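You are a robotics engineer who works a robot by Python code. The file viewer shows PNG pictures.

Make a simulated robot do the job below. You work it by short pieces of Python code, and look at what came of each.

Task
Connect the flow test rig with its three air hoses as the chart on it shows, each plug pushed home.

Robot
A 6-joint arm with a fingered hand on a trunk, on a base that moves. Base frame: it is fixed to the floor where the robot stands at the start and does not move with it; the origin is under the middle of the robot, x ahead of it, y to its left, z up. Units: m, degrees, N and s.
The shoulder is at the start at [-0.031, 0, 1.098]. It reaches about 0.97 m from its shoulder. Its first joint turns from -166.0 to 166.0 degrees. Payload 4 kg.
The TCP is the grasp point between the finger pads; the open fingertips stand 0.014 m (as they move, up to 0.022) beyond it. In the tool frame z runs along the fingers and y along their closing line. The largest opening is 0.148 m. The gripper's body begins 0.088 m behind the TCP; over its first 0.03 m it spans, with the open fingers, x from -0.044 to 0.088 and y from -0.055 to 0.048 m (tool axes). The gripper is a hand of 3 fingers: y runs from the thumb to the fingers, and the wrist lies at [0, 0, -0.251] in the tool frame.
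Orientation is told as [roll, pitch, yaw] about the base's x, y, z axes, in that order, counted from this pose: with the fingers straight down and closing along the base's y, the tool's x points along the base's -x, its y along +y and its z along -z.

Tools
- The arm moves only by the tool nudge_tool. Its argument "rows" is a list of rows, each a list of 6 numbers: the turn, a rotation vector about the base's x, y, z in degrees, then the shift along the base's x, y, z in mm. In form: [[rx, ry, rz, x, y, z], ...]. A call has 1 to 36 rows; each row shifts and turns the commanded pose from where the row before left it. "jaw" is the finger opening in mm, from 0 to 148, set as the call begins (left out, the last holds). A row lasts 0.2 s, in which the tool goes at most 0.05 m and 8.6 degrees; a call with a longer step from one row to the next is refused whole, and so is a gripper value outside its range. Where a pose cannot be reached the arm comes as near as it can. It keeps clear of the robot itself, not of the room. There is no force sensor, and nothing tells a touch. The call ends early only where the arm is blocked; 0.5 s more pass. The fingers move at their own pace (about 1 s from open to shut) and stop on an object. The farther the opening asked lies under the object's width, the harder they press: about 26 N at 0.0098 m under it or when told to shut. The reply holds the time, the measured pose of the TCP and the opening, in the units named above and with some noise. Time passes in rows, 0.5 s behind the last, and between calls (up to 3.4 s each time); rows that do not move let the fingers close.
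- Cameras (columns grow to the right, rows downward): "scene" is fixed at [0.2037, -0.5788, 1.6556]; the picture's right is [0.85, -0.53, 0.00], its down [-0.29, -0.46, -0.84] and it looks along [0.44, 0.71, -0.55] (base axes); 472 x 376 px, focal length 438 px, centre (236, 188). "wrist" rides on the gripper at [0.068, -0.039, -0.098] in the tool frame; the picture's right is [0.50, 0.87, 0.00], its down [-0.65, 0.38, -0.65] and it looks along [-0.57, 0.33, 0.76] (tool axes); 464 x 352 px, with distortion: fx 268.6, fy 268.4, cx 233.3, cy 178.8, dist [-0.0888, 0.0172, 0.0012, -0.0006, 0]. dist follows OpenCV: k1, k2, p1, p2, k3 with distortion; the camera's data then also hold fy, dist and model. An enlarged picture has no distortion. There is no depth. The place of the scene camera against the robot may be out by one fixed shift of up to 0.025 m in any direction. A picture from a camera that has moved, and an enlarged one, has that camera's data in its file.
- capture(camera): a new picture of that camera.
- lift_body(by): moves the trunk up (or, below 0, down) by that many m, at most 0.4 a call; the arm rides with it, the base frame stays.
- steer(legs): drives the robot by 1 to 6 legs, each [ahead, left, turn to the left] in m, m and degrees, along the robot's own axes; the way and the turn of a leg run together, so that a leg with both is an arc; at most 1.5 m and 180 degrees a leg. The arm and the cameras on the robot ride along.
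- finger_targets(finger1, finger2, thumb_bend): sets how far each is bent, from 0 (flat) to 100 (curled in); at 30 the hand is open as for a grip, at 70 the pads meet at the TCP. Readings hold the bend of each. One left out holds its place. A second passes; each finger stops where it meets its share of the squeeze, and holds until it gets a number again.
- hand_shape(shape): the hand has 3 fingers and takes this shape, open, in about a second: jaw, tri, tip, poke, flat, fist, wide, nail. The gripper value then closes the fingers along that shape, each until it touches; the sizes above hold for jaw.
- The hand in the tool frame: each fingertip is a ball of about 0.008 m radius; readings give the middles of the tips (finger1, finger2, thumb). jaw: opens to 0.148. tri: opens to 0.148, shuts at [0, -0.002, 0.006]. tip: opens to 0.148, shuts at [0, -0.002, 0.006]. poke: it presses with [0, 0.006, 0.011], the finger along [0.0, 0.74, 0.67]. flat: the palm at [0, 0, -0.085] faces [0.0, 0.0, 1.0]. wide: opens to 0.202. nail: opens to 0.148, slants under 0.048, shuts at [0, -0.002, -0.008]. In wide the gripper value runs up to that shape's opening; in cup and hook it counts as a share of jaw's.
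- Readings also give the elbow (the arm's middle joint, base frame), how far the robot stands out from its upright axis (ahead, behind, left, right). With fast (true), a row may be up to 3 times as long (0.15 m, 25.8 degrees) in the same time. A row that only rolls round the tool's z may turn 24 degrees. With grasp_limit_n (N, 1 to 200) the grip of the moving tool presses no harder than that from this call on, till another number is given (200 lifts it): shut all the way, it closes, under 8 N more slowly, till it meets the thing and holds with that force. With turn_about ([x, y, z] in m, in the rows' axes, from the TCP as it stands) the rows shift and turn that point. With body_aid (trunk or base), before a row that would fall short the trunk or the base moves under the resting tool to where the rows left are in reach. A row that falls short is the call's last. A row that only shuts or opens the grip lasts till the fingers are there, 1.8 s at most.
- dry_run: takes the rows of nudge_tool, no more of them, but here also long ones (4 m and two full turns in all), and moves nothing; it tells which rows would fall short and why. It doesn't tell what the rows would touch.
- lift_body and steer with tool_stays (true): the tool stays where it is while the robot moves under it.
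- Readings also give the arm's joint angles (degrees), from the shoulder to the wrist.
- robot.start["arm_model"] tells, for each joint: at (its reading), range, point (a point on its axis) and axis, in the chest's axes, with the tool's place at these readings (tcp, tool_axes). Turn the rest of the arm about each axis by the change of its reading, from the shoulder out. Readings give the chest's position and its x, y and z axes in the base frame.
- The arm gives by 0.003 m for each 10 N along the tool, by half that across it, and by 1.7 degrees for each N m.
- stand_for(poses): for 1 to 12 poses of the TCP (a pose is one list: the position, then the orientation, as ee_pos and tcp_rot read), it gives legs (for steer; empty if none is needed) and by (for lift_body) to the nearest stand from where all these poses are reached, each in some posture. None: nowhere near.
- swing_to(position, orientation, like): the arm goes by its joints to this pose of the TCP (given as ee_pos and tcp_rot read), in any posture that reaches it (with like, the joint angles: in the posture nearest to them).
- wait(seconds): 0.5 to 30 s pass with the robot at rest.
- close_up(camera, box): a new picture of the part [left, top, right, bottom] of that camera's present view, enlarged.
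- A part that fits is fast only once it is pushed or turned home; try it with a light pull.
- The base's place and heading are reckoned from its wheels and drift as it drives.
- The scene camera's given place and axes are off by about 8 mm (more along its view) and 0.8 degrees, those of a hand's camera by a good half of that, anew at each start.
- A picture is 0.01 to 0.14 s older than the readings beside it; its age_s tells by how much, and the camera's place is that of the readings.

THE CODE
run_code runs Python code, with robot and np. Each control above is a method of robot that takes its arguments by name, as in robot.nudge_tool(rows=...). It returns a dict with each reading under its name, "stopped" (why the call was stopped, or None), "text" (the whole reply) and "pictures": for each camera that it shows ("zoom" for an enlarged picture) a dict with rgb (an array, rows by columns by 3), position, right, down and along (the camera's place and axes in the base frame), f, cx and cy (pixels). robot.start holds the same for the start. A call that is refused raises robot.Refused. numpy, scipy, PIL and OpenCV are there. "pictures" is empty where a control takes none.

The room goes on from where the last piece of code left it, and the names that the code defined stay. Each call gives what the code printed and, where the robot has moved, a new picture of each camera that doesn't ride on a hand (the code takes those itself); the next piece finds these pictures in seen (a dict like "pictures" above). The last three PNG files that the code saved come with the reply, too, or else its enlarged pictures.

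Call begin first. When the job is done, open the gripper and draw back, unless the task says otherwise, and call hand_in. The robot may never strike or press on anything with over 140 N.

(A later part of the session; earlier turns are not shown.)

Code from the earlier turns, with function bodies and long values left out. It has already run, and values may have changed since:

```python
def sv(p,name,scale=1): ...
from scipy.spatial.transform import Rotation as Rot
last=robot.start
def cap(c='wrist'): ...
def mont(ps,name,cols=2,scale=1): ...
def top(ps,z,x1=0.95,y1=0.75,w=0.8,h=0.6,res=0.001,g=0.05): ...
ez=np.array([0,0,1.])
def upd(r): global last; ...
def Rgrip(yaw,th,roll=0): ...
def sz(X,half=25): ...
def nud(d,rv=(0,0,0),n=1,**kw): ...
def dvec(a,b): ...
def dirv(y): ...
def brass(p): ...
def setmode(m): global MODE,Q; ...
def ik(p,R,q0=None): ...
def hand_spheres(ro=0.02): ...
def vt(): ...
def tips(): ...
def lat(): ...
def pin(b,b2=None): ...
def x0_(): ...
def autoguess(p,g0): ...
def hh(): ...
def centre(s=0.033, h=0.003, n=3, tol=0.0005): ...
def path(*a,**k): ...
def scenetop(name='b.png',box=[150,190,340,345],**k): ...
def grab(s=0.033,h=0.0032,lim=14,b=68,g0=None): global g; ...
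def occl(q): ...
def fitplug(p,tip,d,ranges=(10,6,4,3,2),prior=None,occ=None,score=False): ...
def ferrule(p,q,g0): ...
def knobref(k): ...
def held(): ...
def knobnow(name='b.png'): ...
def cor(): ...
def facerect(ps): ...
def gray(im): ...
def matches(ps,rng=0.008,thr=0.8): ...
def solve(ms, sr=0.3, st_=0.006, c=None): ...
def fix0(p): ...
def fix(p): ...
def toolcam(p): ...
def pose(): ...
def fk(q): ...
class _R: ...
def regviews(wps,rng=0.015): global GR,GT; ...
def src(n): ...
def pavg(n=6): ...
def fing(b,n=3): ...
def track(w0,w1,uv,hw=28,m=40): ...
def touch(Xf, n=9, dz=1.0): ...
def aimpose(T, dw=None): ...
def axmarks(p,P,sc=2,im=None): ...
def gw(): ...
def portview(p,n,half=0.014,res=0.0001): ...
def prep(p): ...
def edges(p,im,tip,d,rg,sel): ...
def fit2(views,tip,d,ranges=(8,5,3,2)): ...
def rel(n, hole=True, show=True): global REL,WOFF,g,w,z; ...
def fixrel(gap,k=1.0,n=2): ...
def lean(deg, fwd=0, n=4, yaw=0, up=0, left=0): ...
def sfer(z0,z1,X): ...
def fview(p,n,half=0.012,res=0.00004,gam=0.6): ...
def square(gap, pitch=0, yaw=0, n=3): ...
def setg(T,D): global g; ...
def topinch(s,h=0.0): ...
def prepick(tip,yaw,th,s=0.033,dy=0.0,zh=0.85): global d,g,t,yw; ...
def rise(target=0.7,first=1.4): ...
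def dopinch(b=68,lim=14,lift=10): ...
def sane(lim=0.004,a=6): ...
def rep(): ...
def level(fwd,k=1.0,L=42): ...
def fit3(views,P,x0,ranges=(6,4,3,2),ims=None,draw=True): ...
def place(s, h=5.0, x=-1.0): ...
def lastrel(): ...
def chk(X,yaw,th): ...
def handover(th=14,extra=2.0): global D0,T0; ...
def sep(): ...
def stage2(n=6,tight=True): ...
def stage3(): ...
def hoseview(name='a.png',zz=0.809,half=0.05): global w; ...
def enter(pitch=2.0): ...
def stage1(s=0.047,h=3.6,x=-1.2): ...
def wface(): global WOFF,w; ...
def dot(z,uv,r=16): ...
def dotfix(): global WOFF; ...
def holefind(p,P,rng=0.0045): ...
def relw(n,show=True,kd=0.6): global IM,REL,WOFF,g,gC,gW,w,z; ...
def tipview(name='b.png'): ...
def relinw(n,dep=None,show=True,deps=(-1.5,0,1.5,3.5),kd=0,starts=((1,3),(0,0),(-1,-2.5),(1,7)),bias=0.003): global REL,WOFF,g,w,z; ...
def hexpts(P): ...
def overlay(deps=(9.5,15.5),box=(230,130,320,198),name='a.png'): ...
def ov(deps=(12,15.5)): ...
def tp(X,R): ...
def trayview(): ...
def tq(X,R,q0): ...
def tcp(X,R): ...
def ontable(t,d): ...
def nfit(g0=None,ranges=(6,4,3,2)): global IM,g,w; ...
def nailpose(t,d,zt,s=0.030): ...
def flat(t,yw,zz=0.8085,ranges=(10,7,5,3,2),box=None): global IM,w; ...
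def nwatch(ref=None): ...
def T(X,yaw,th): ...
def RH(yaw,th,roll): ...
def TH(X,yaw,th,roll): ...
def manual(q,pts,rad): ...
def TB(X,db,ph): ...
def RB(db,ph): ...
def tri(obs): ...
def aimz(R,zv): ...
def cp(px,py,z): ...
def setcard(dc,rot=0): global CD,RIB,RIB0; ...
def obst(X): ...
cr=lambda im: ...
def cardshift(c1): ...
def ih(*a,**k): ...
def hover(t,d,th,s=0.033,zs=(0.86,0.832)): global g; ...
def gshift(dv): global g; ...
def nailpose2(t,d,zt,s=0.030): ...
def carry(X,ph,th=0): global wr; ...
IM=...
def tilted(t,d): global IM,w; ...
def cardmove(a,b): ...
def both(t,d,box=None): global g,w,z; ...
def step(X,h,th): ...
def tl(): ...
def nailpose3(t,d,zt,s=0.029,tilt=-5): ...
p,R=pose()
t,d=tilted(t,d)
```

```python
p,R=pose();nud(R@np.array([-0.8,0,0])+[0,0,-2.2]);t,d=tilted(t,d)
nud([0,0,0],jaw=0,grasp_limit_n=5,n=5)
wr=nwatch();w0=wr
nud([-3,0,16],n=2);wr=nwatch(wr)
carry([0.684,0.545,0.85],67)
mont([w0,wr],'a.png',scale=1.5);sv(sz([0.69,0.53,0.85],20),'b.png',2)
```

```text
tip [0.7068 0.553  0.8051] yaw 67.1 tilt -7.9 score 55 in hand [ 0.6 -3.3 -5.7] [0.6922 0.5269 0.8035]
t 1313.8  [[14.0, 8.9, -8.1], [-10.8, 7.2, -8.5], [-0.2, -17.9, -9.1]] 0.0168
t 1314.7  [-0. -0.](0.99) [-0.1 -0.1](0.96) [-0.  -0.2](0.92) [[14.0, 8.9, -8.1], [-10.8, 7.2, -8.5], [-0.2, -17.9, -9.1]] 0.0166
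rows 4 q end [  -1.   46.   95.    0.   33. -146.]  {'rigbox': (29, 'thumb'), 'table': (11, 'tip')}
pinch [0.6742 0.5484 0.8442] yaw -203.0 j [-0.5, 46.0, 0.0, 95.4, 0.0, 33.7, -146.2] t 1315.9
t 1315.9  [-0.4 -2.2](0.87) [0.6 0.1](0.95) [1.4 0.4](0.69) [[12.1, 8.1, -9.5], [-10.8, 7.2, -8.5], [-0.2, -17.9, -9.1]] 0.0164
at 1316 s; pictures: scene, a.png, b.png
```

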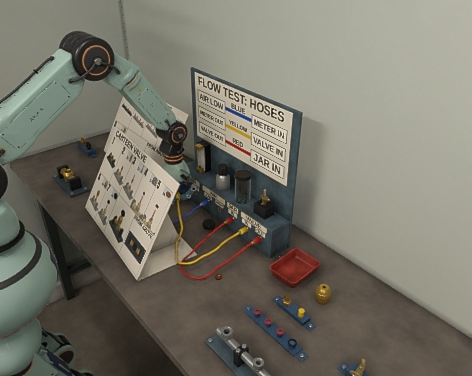

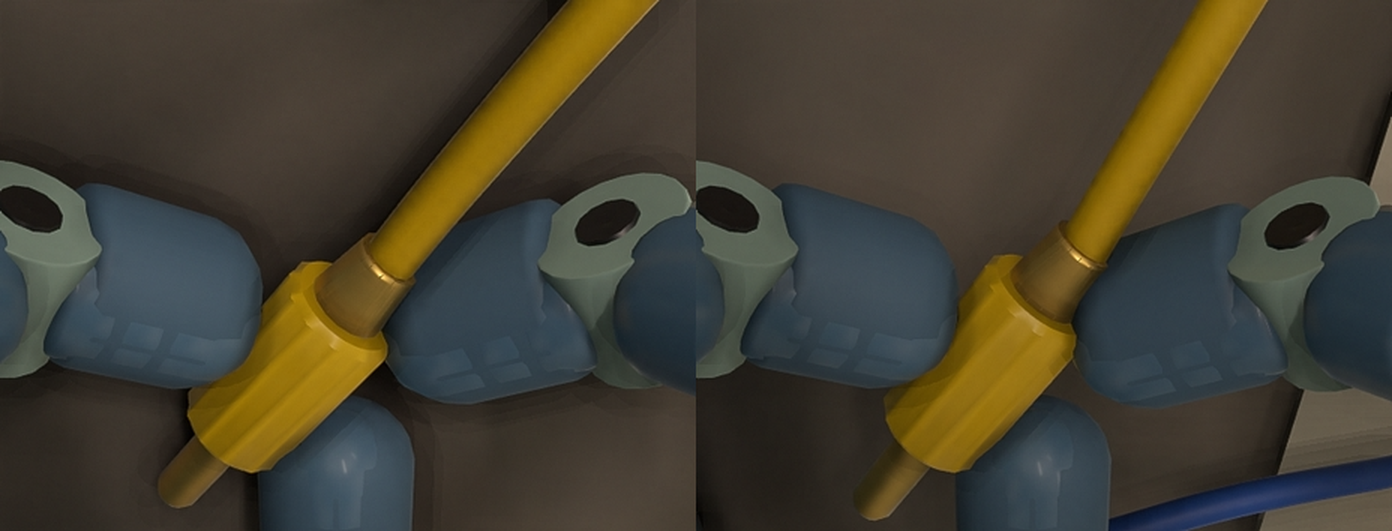

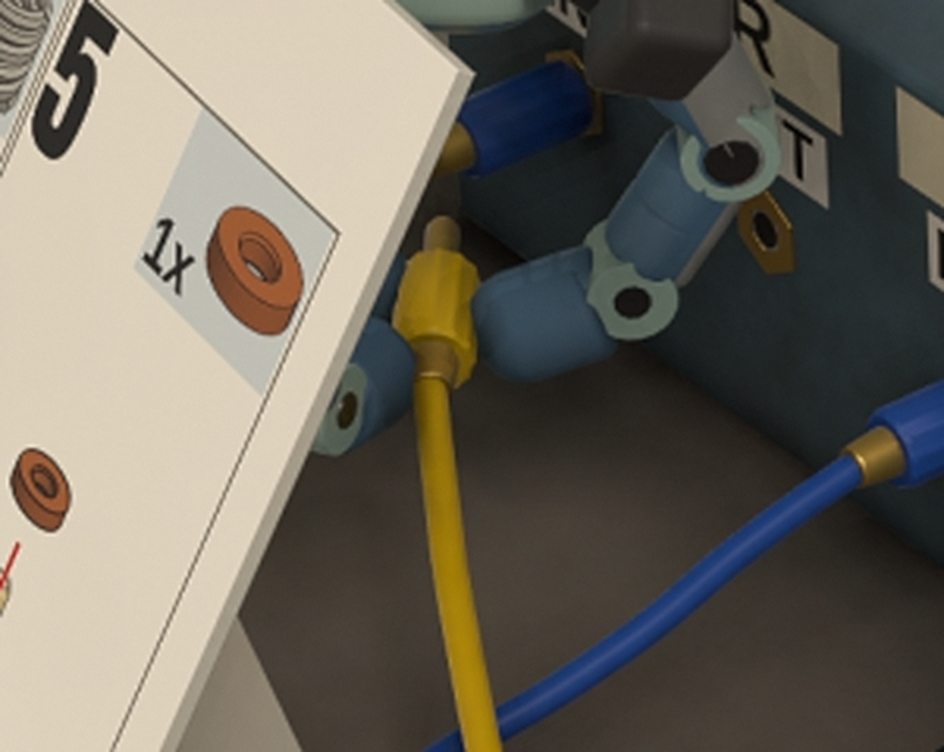

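```python
c0=sz([0.66,0.43,0.85],60);ws=[]
for X,ph in [((0.685,0.575,0.90),67),((0.69,0.595,0.955),62),((0.695,0.60,1.0),50)]:
    carry(X,ph);ws.append(wr);a=sz([0.66,0.43,0.85],60);cm=cardmove(c0,a);print(cm)
    if max(np.linalg.norm(x) for x in cm)>1 or last['gripper_width']<0.012:break
mont(ws,'a.png',cols=3);sv(sz([0.66,0.45,0.9],80),'b.png',2);sv(cap(),'c.png',2)
```

```text
rows 5 q end [  -4.   41.   95.   -0.   39. -143.]  {'rigbox': (38, 'thumb')}
pinch [0.678  0.5787 0.8937] yaw -203.0 j [-3.4, 41.2, 0.0, 94.4, 0.3, 39.2, -143.5] t 1317.4
t 1317.4  [-0.  -0.6](0.98) [0.3 0.3](0.90) [ 1.3 -3.4](0.75) [[13.2, 8.0, -8.2], [-10.8, 7.2, -8.5], [-0.2, -17.9, -9.1]] 0.0156
[array([-0.1,  0. ]), array([-0., -0.]), array([-0., -0.])]
rows 5 q end [  -6.   37.   92.   -1.   46. -136.]  {'shelf': (39, 'palm')}
pinch [0.682  0.5977 0.9506] yaw -208.2 j [-5.6, 36.4, 0.0, 92.3, -0.9, 45.9, -135.3] t 1318.7
t 1318.7  [-0.2 -0.2](0.99) [0. 0.](0.71) [5.  0.1](0.45) [[12.2, 8.5, -8.1], [-10.8, 7.2, -8.5], [-0.2, -17.9, -9.1]] 0.0163
[array([ 0., -0.]), array([-0.,  0.]), array([-0., -0.])]
rows 4 q end [  -6.   34.   89.   -1.   52. -123.]  {}
pinch [0.6868 0.6078 0.9935] yaw -220.2 j [-6.2, 33.8, 0.0, 88.8, -0.8, 52.5, -122.8] t 1320.0
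t 1320.0  [-0.4 -0.5](0.95) [-0.5  0.4](0.84) [-3.1 -3.3](0.71) [[12.2, 8.5, -8.1], [-10.8, 7.2, -8.5], [-0.2, -17.9, -9.1]] 0.0162
[array([-0., -0.]), array([-0.,  0.]), array([-0., -0.])]
at 1321 s; pictures: scene, a.png, b.png, c.png
```

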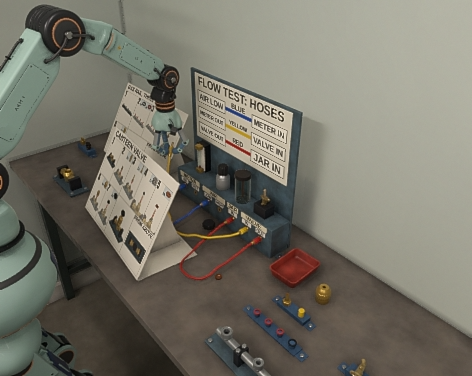

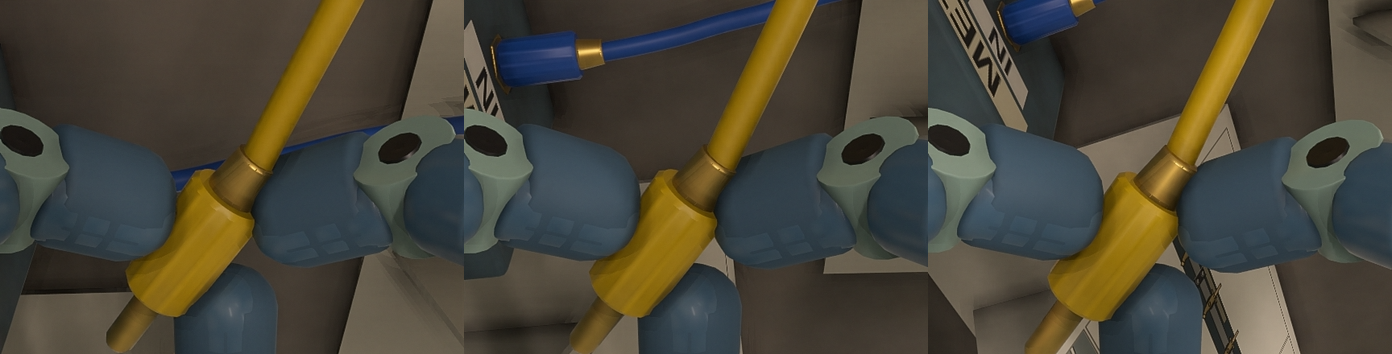

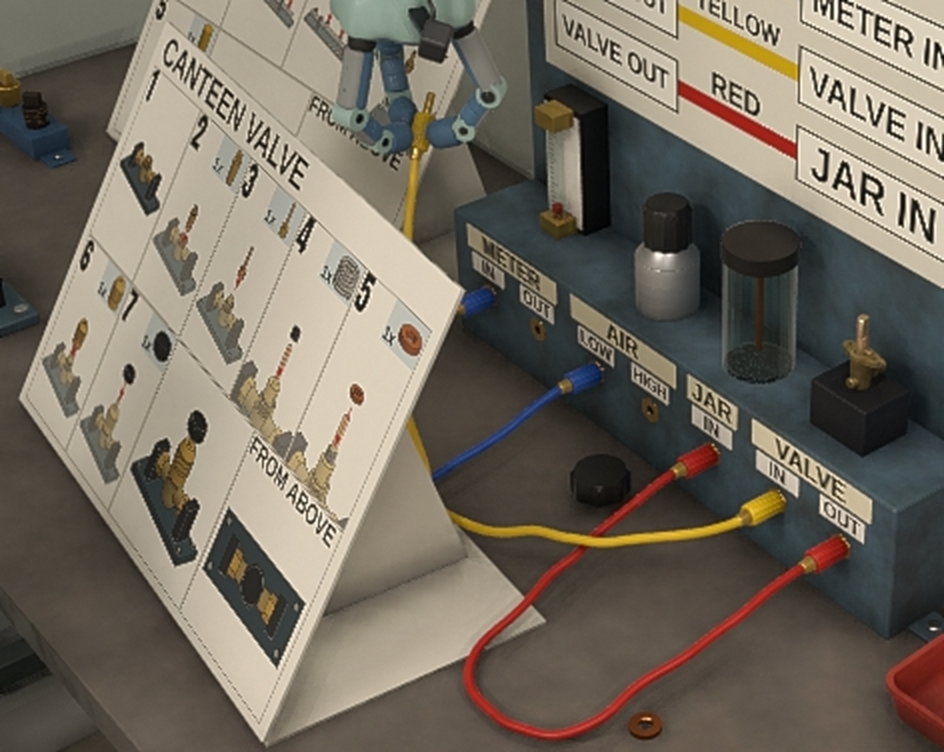

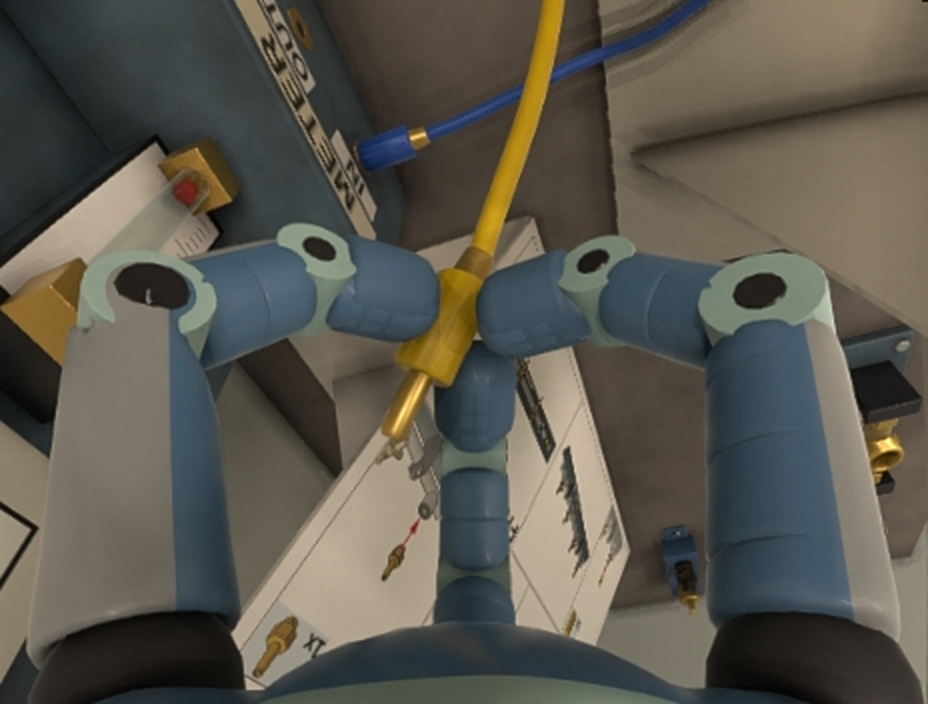

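```python
ws=[];cs=[]
for X,ph in [((0.697,0.60,0.985),25),((0.695,0.60,0.95),12)]:
    carry(X,ph);ws.append(wr);cs.append(cap())
    if last['gripper_width']<0.008:break
mont(cs,'a.png',cols=2,scale=1.5);sv(sz([0.66,0.45,0.9],80),'b.png',2)
```

```text
rows 7 q end [ -6.  35.  89.  -1.  51. -98.]  {'card': (38, 'cam'), 'shelf': (38, 'finger')}
pinch [0.6945 0.6083 0.979 ] yaw -245.1 j [-5.8, 35.2, 0.0, 89.0, -0.7, 50.7, -98.4] t 1323.3
t 1323.3  [-4.8  1.7](0.79) [-2.  3.](0.52) [ 2.1 -4.3](0.53) [[9.1, 6.1, -10.2], [-10.8, 7.2, -8.5], [-0.3, -16.4, -8.4]] 0.0136
rows 4 q end [ -6.  38.  90.  -1.  46. -85.]  {'card': (14, 'cam'), 'shelf': (28, 'finger')}
pinch [0.6931 0.6088 0.9428] yaw -257.8 j [-6.1, 38.0, 0.0, 90.5, -1.3, 46.2, -84.9] t 1324.8
t 1324.8  [-0.2 -0.3](0.93) [-0.1 -0.1](0.96) [ 0.1 -0.4](0.93) [[9.5, 4.7, -10.0], [-10.8, 7.2, -8.5], [-0.3, -16.4, -8.4]] 0.0131
at 1325 s; pictures: scene, a.png, b.png
```

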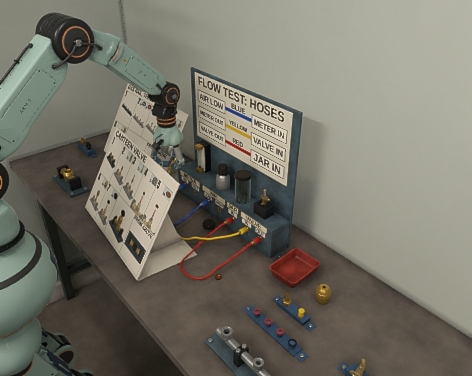

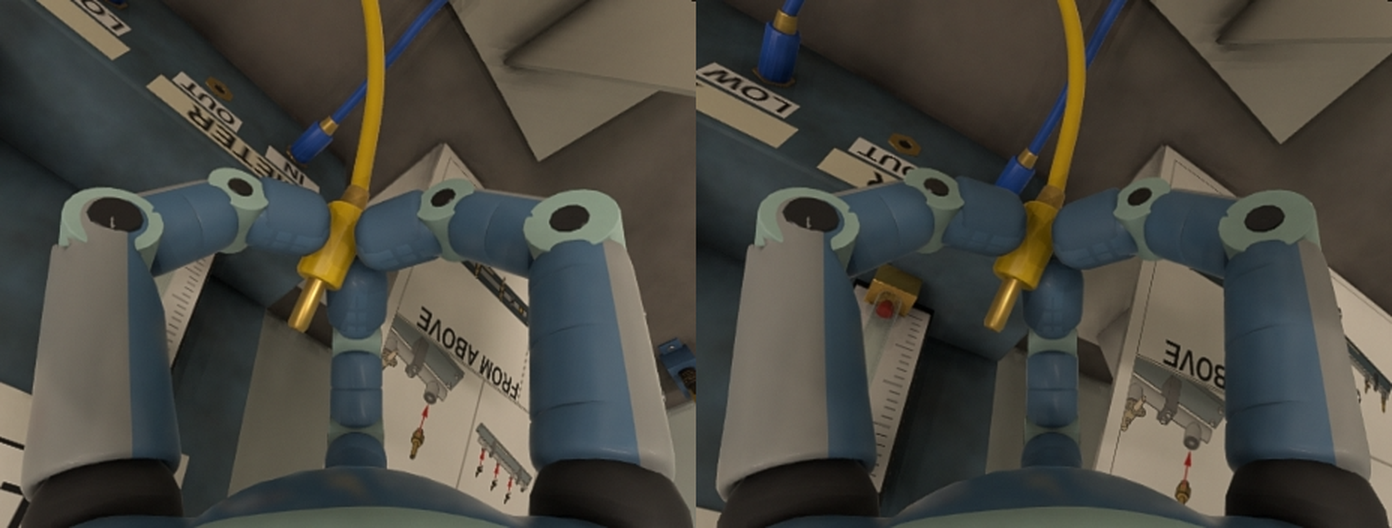

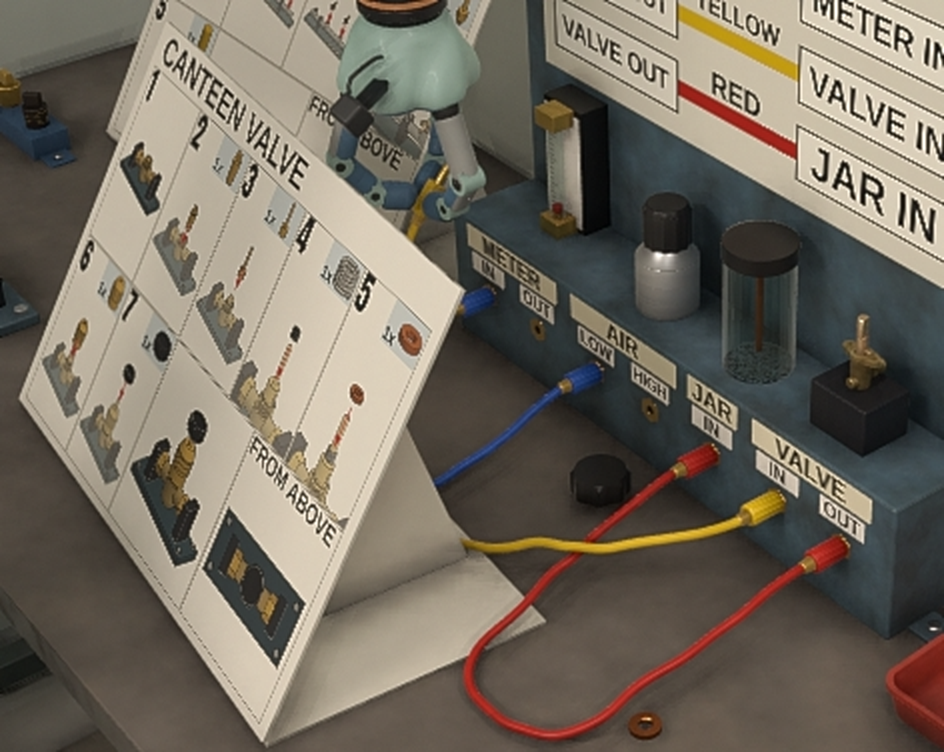

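```python
ws=[];cs=[]
for X,ph in [((0.684,0.595,0.905),5),((0.672,0.578,0.865),-3)]:
    carry(X,ph);ws.append(wr);cs.append(cap())
    if last['gripper_width']<0.008:break
mont(cs,'a.png',cols=2,scale=1.5);sv(sz([0.66,0.45,0.9],80),'b.png',2)
```

```text
rows 4 q end [ -6.  41.  94.  -1.  40. -79.]  {'card': (13, 'cam'), 'rigbox': (23, 'finger'), 'shelf': (29, 'finger')}
pinch [0.685  0.6026 0.8996] yaw -265.2 j [-5.6, 41.0, 0.0, 93.8, -0.5, 40.0, -78.6] t 1326.1
t 1326.1  [-0.   0.5](0.94) [2.5 1.9](0.62) [ 0.  -1.2](0.65) [[7.9, 4.6, -10.8], [-11.7, 7.1, -8.5], [-0.3, -16.4, -8.4]] 0.0132
rows 4 q end [ -4.  44.  97.  -0.  34. -72.]  {'card': (20, 'cam'), 'rigbox': (18, 'finger'), 'shelf': (30, 'finger')}
pinch [0.67   0.5876 0.8594] yaw 87.2 j [-4.4, 43.7, 0.0, 97.5, -0.4, 33.7, -72.3] t 1327.4
t 1327.4  [-0. -0.](0.95) [-1.3 -0.6](0.68) [-0.1 -1.2](0.70) [[7.9, 4.6, -10.8], [-11.7, 7.1, -8.5], [-0.3, -16.4, -8.4]] 0.0132
at 1327 s; pictures: scene, a.png, b.png
```

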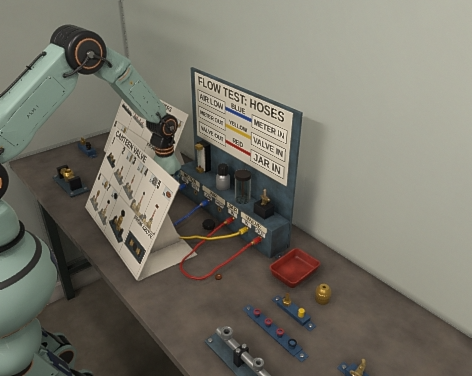

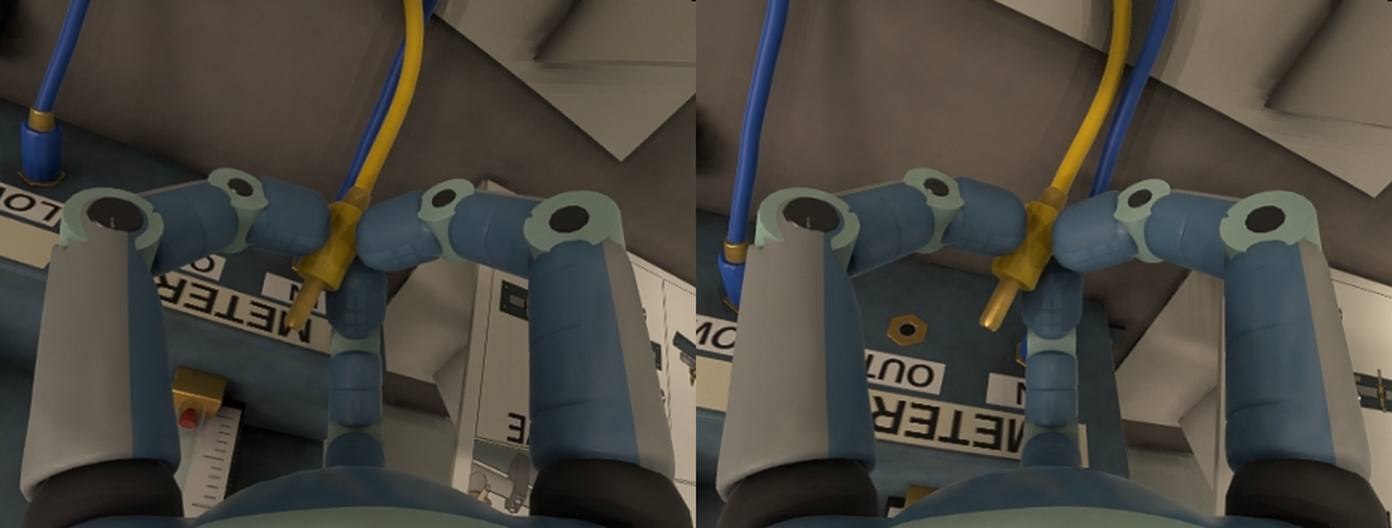

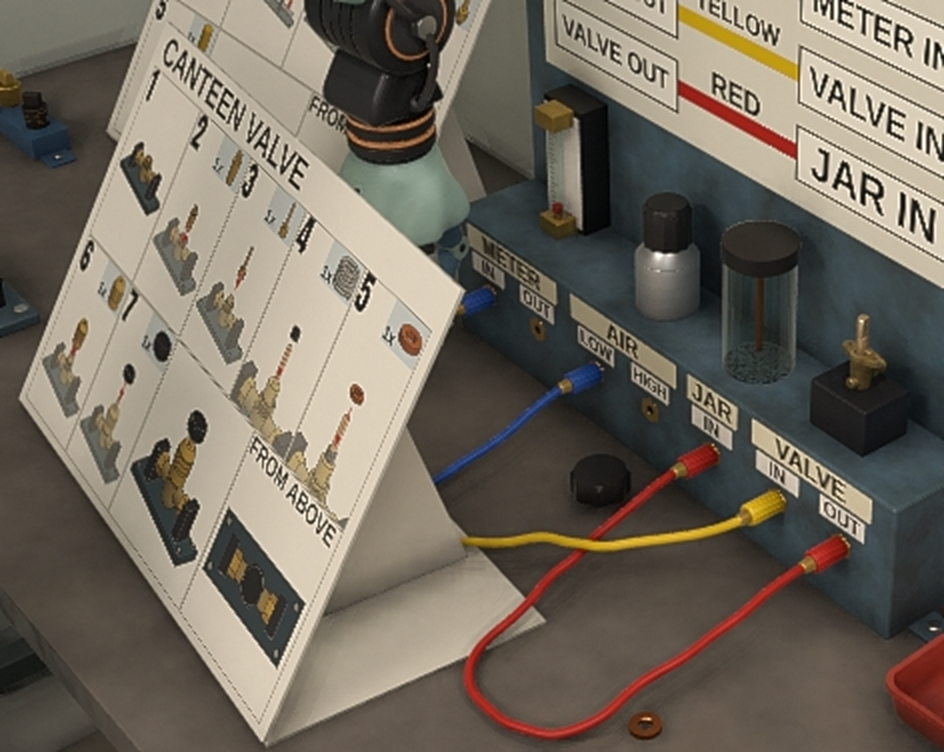

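```python
ws=[];cs=[]
for X,ph in [((0.678,0.552,0.838),2),((0.686,0.541,0.817),8)]:
    carry(X,ph);ws.append(wr);cs.append(cap())
    if last['gripper_width']<0.008:break
mont(cs,'a.png',cols=2,scale=1.5);sv(sz([0.68,0.47,0.85],50),'b.png',2)
```

```text
rows 4 q end [ -1.  47.  96.  -0.  32. -80.]  {'card': (25, 'cam'), 'rigbox': (20, 'finger'), 'shelf': (38, 'finger'), 'table': (24, 'tip')}
pinch [0.6764 0.5604 0.8309] yaw -268.4 j [-1.4, 47.1, 0.0, 96.3, -0.2, 31.3, -79.8] t 1328.6
t 1328.6  [0.2 0.2](0.94) [-0.5 -0.1](0.96) [-0.6  0. ](0.95) [[8.7, 5.8, -10.2], [-11.7, 7.1, -8.5], [-0.3, -16.4, -8.4]] 0.0133
rows 2 q end [ -0.  50.  94.   0.  31. -88.]  {'card': (38, 'fore'), 'rigbox': (16, 'finger'), 'shelf': (34, 'finger'), 'table': (3, 'tip')}
pinch [0.6866 0.5498 0.8118] yaw -261.8 j [0.1, 50.1, 0.0, 93.9, 1.0, 30.7, -88.9] t 1329.4
t 1329.4  [0.3 0.1](0.91) [-1.3 -0.4](0.90) [-1.4 -0.7](0.89) [[8.7, 5.8, -10.2], [-11.7, 7.1, -8.5], [-0.3, -16.4, -8.4]] 0.0132
at 1329 s; pictures: scene, a.png, b.png
```

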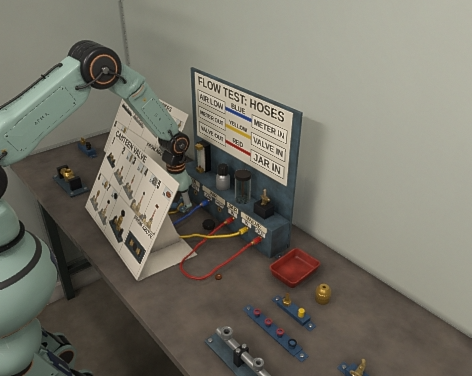

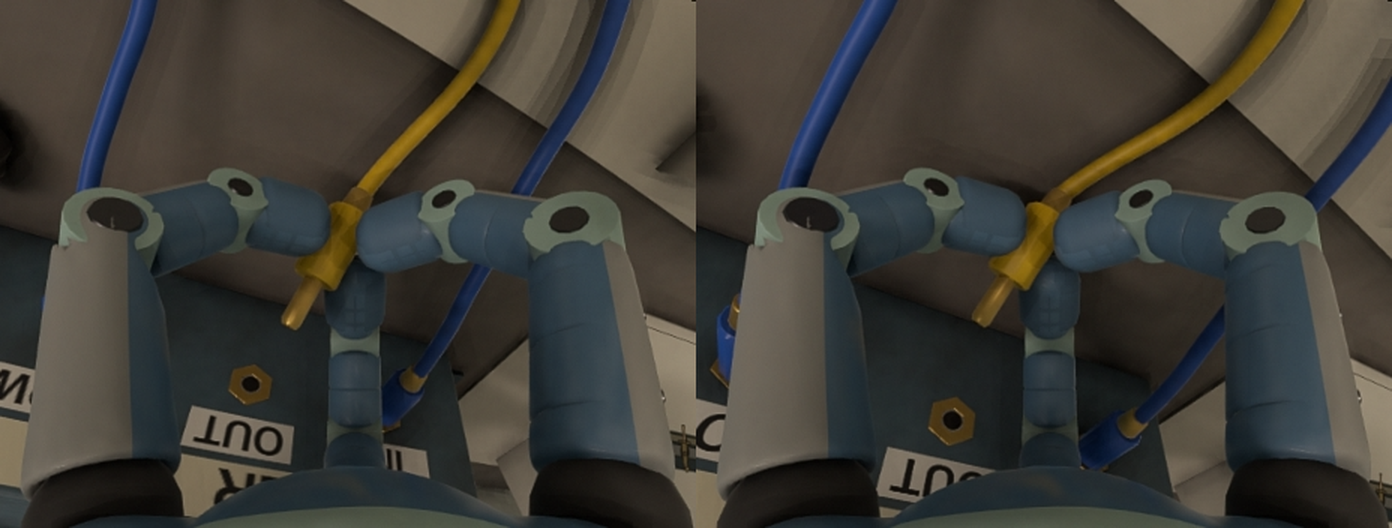

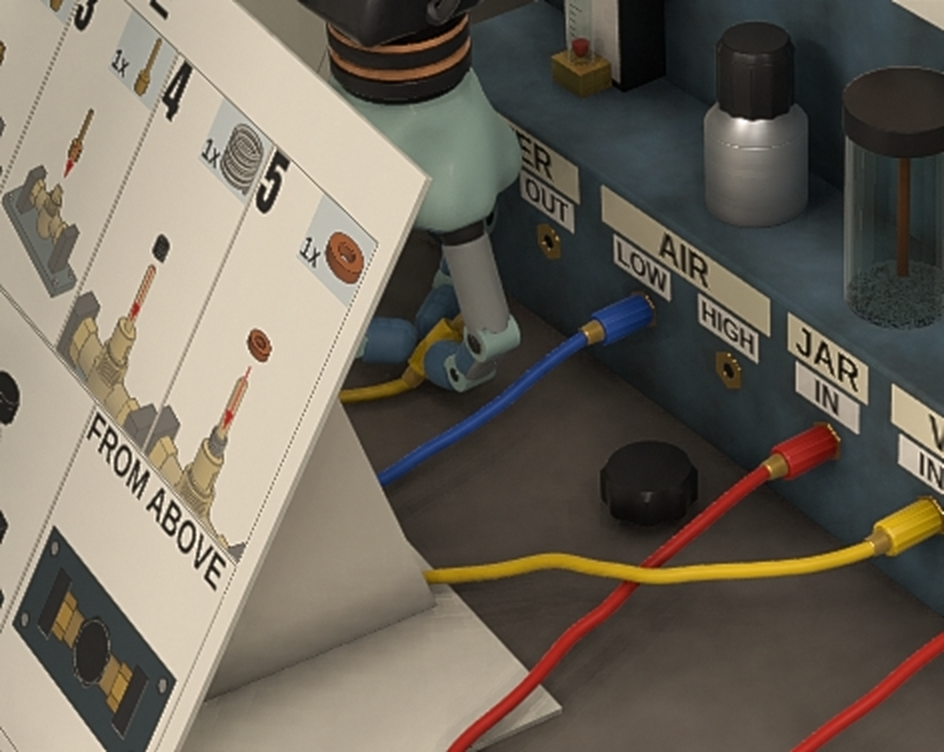

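```python
carry([0.689,0.542,0.807],8);a=cap()
nud([0,0,0],jaw=22,n=4);b=cap();nud([0,0,0],jaw=34,n=4);c_=cap()
mont([a,b,c_],'a.png',cols=3,scale=1.2);sv(sz([0.68,0.47,0.85],50),'b.png',2)
```

```text
rows 1 q end [ -0.  52.  93.   0.  30. -88.]  {'card': (34, 'fore'), 'rigbox': (13, 'finger'), 'shelf': (31, 'finger'), 'table': (-6, 'tip')}
pinch [0.6871 0.5533 0.8011] yaw -261.9 j [-0.4, 51.5, 0.0, 93.2, -0.5, 30.0, -87.2] t 1330.1
t 1330.1  [0.5 0.6](0.80) [-0.7 -3.2](0.65) [-4.7 -3.3](0.67) [[9.7, 6.0, -10.2], [-11.7, 7.1, -8.5], [-0.3, -16.4, -8.4]] 0.0132
at 1334 s; pictures: scene, a.png, b.png
```

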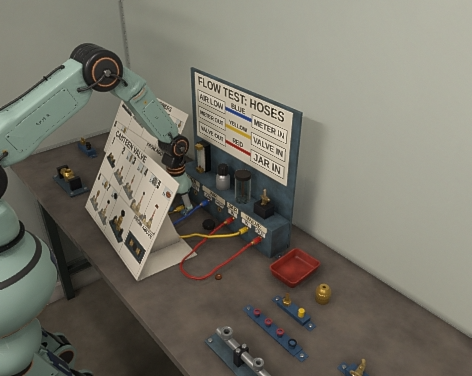

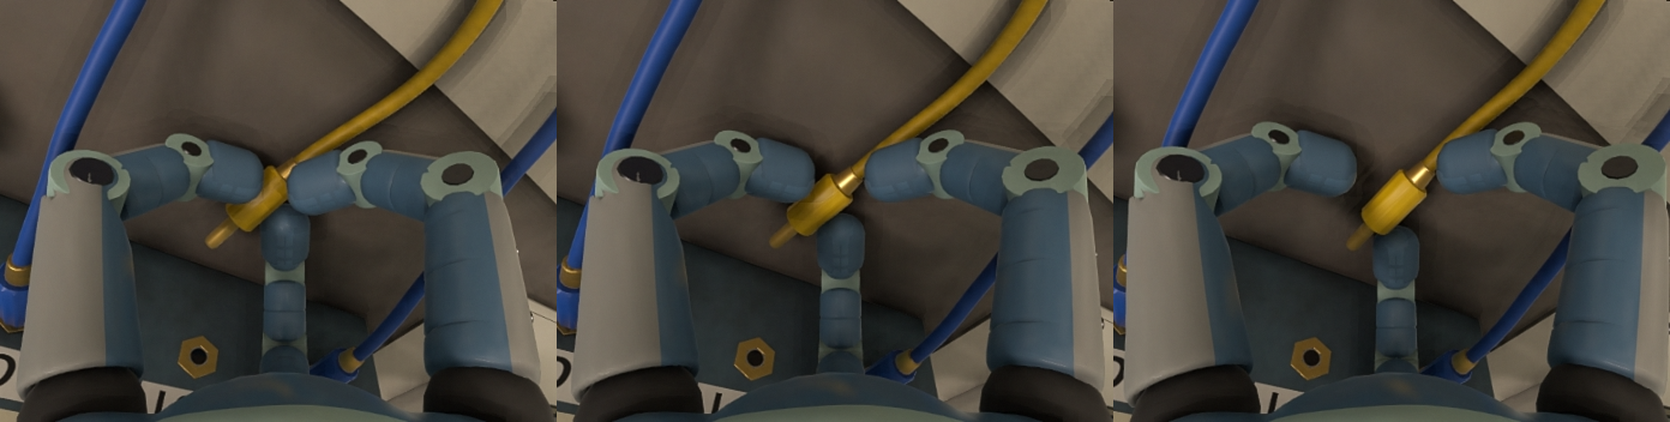

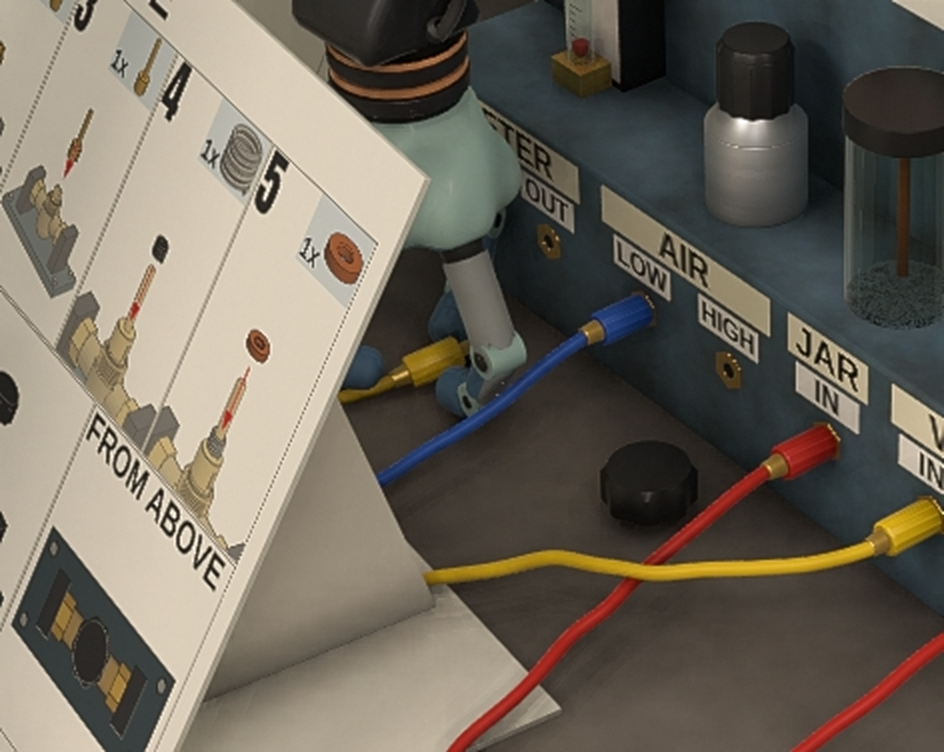

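```python
nud([-3,0,15],n=3);nud([-3,0,25],n=3)
path([T([0.683,0.535,0.89],120,0)],step=0.015)
a=cap();t,d=tilted(np.array([0.72,0.548,0.807]),dirv(2));sv({'rgb':IM},'a.png');sv(a,'c.png',2)
path([T([0.70,0.51,1.0],125,0),T([0.70,0.50,1.11],125,0)],step=0.02)
upd(robot.hand_shape(shape='tip'));nud([0,0,0],jaw=70,n=3,grasp_limit_n=14);upd(robot.finger_targets(thumb_bend=100));fing(63)
sv(sz([0.68,0.47,0.85],50),'b.png',2)
```

```text
rows 4 q end [   0.   41.   97.    0.   37. -110.]  {'rigbox': (22, 'finger'), 'shelf': (40, 'finger')}
pinch [0.6787 0.543  0.8827] yaw -240.2 j [0.6, 41.2, 0.0, 97.2, 0.5, 36.4, -110.6] t 1336.9
tip [0.6834 0.5973 0.8117] yaw 72.3 tilt 15.8 score 7 in hand [-10.6  35.7  85.6] [0.6831 0.5335 0.8891]
rows 12 q end [   5.   24.   86.    1.   65. -120.]  {'card': (32, 'cam')}
pinch [0.6982 0.5087 1.1031] yaw -235.0 j [4.8, 24.6, 0.0, 85.0, 0.8, 65.4, -119.8] t 1339.8
pin 63 63 [63.0, 62.0, 100.0] L r22.6 l0.0 z5.2 | R r21.8 l0.8 z5.8 | sep 38.1 1345.6
at 1346 s; pictures: scene, a.png, c.png, b.png
```

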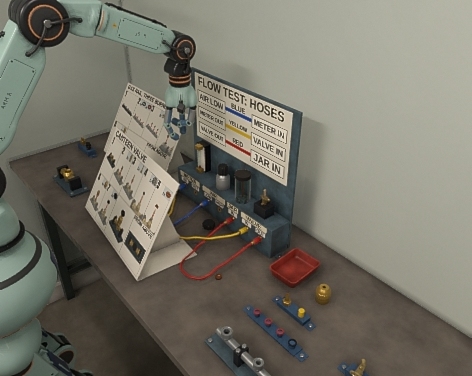

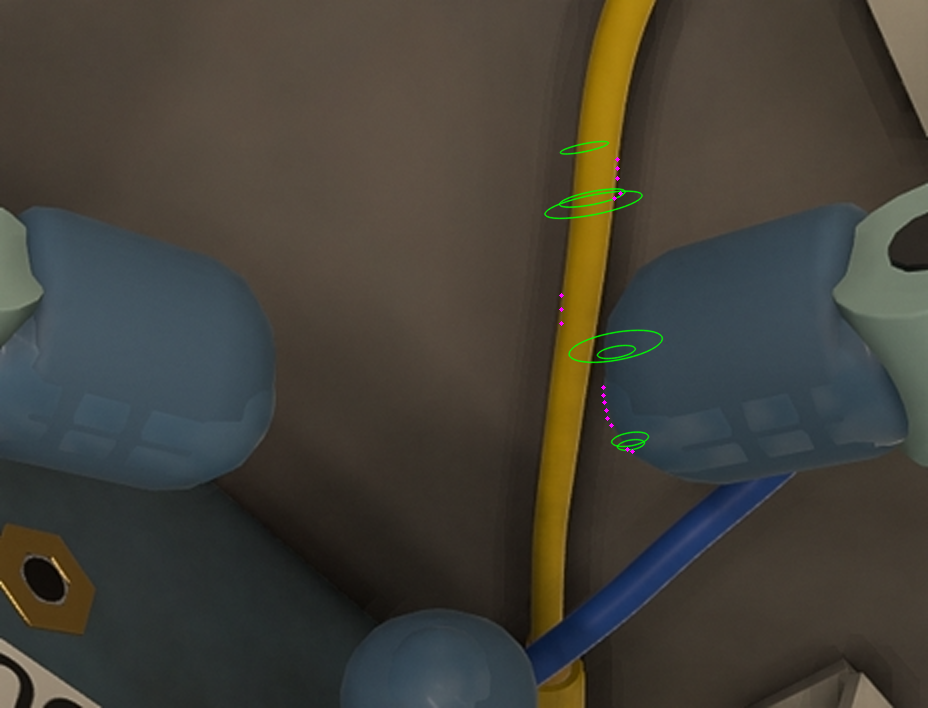

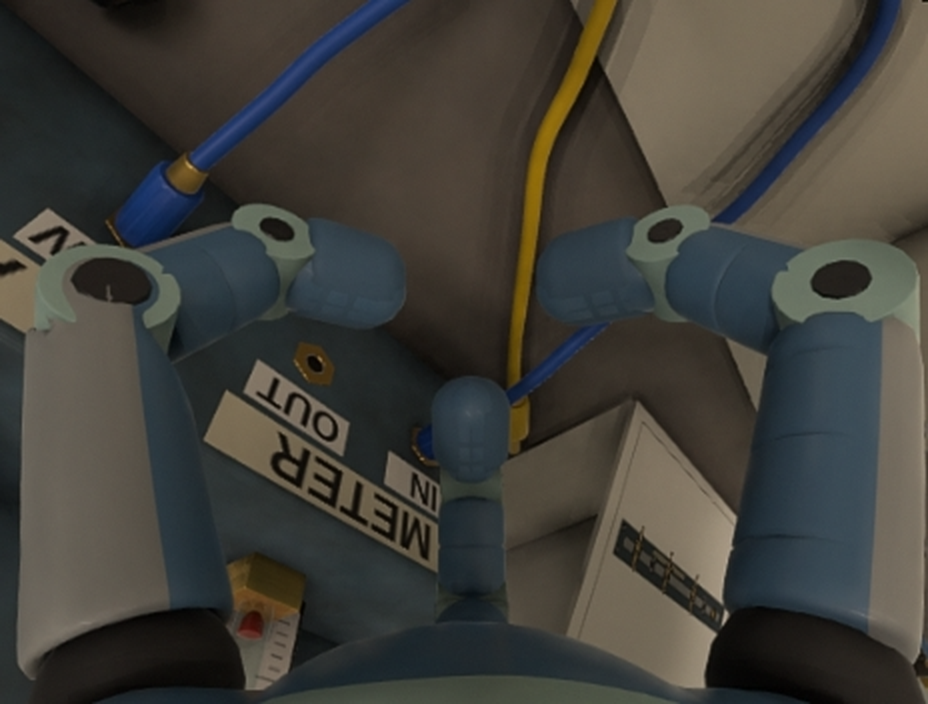

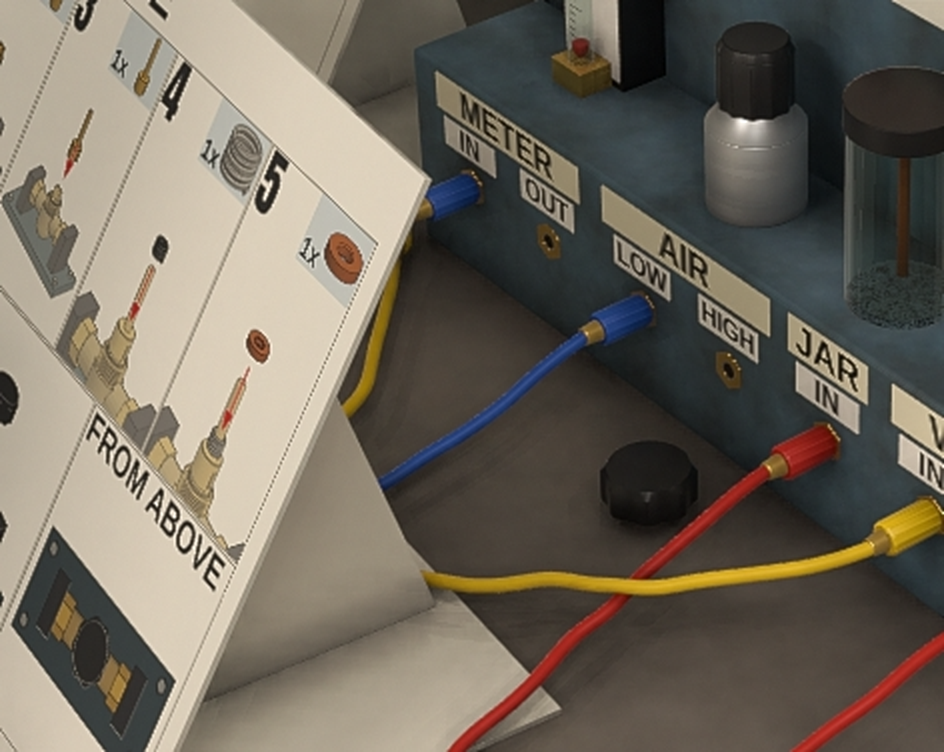

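```python
path([T([0.70,0.58,1.11],125,0)],step=0.02);a=fix(cap())
path([T([0.70,0.58,1.11],20,0)],step=0.02);b=fix(cap())
sv(a,'a.png',2);sv(b,'b.png',2)
mont([top([a],0.805,x1=0.80,y1=0.76,w=0.42,h=0.32,res=0.0006),top([b],0.805,x1=0.80,y1=0.76,w=0.42,h=0.32,res=0.0006)],'c.png')
```

```text
rows 4 q end [  -4.   26.   82.   -0.   66. -111.]  {}
pinch [0.6913 0.5857 1.1044] yaw -235.0 j [-3.7, 25.9, 0.0, 82.7, -0.2, 66.4, -111.0] t 1346.9
rows 18 q end [-4. 26. 82. -0. 66. -6.]  {}
pinch [0.7081 0.5835 1.1045] yaw 19.8 j [-4.2, 26.8, 0.0, 81.1, -1.1, 67.6, -4.9] t 1350.8
at 1351 s; pictures: scene, a.png, b.png, c.png
```

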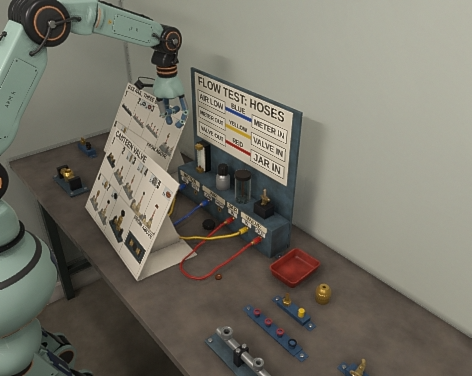

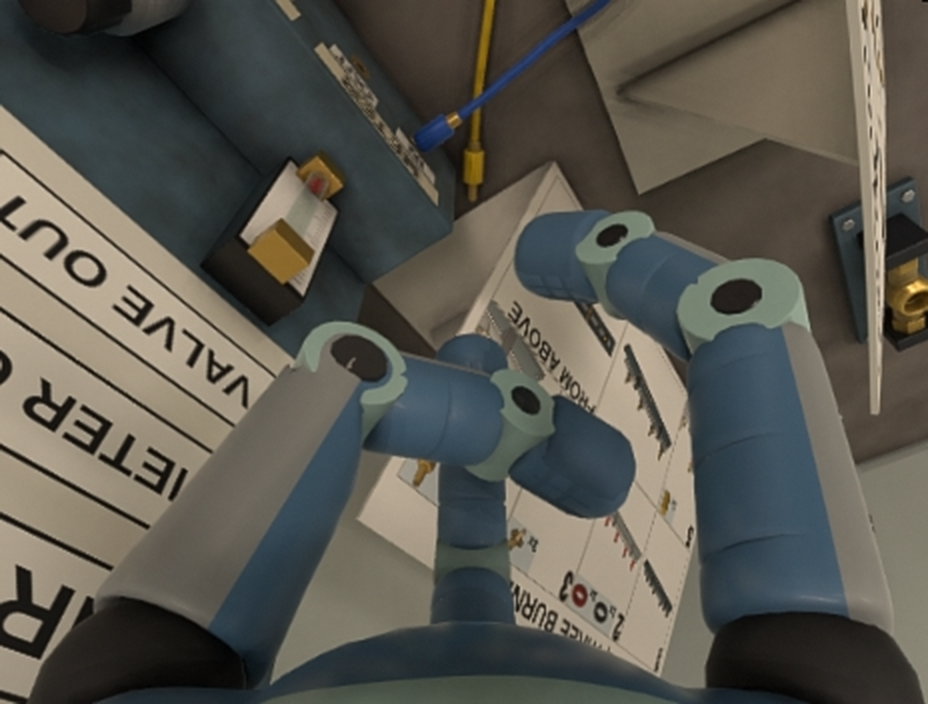

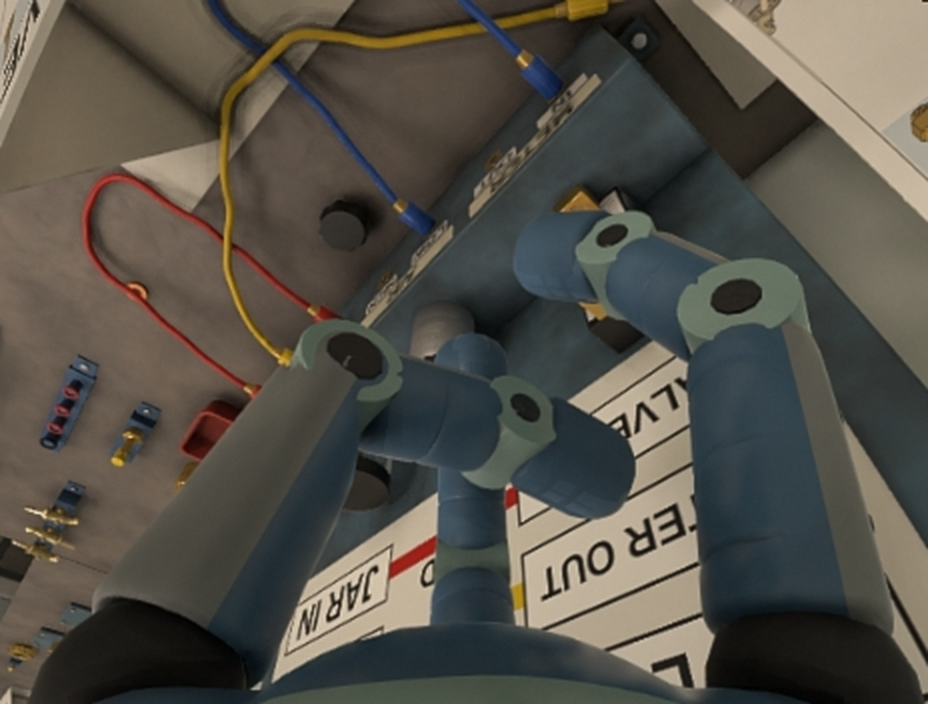

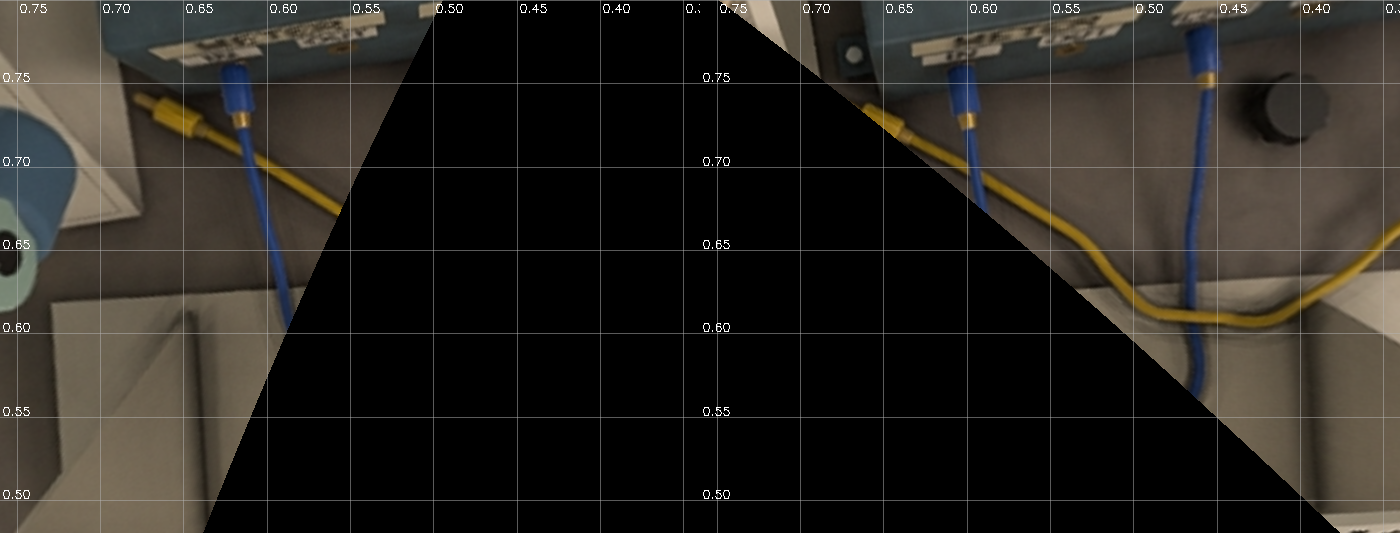

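```python
path([((0.705,0.555,1.0),Rgrip(12,0)),((0.70,0.555,0.89),Rgrip(12,0)),((0.675,0.555,0.85),Rgrip(57,-6))],step=0.015)
a=fix(cap());sv(a,'a.png',2);sv({'rgb':top([a],0.803,x1=0.78,y1=0.70,w=0.30,h=0.22,res=0.0003,g=0.02)},'b.png')
```

```text
rows 24 q end [ -3.  46.  94.  -7.  39. -38.]  {'card': (21, 'cam'), 'rib': (36, 'cam'), 'rigbox': (21, 'finger'), 'shelf': (37, 'palm')}
pinch [0.6749 0.5542 0.8511] yaw 57.3 j [-2.9, 45.9, 0.0, 94.5, -6.5, 38.8, -39.0] t 1356.0
at 1356 s; pictures: scene, a.png, b.png
```

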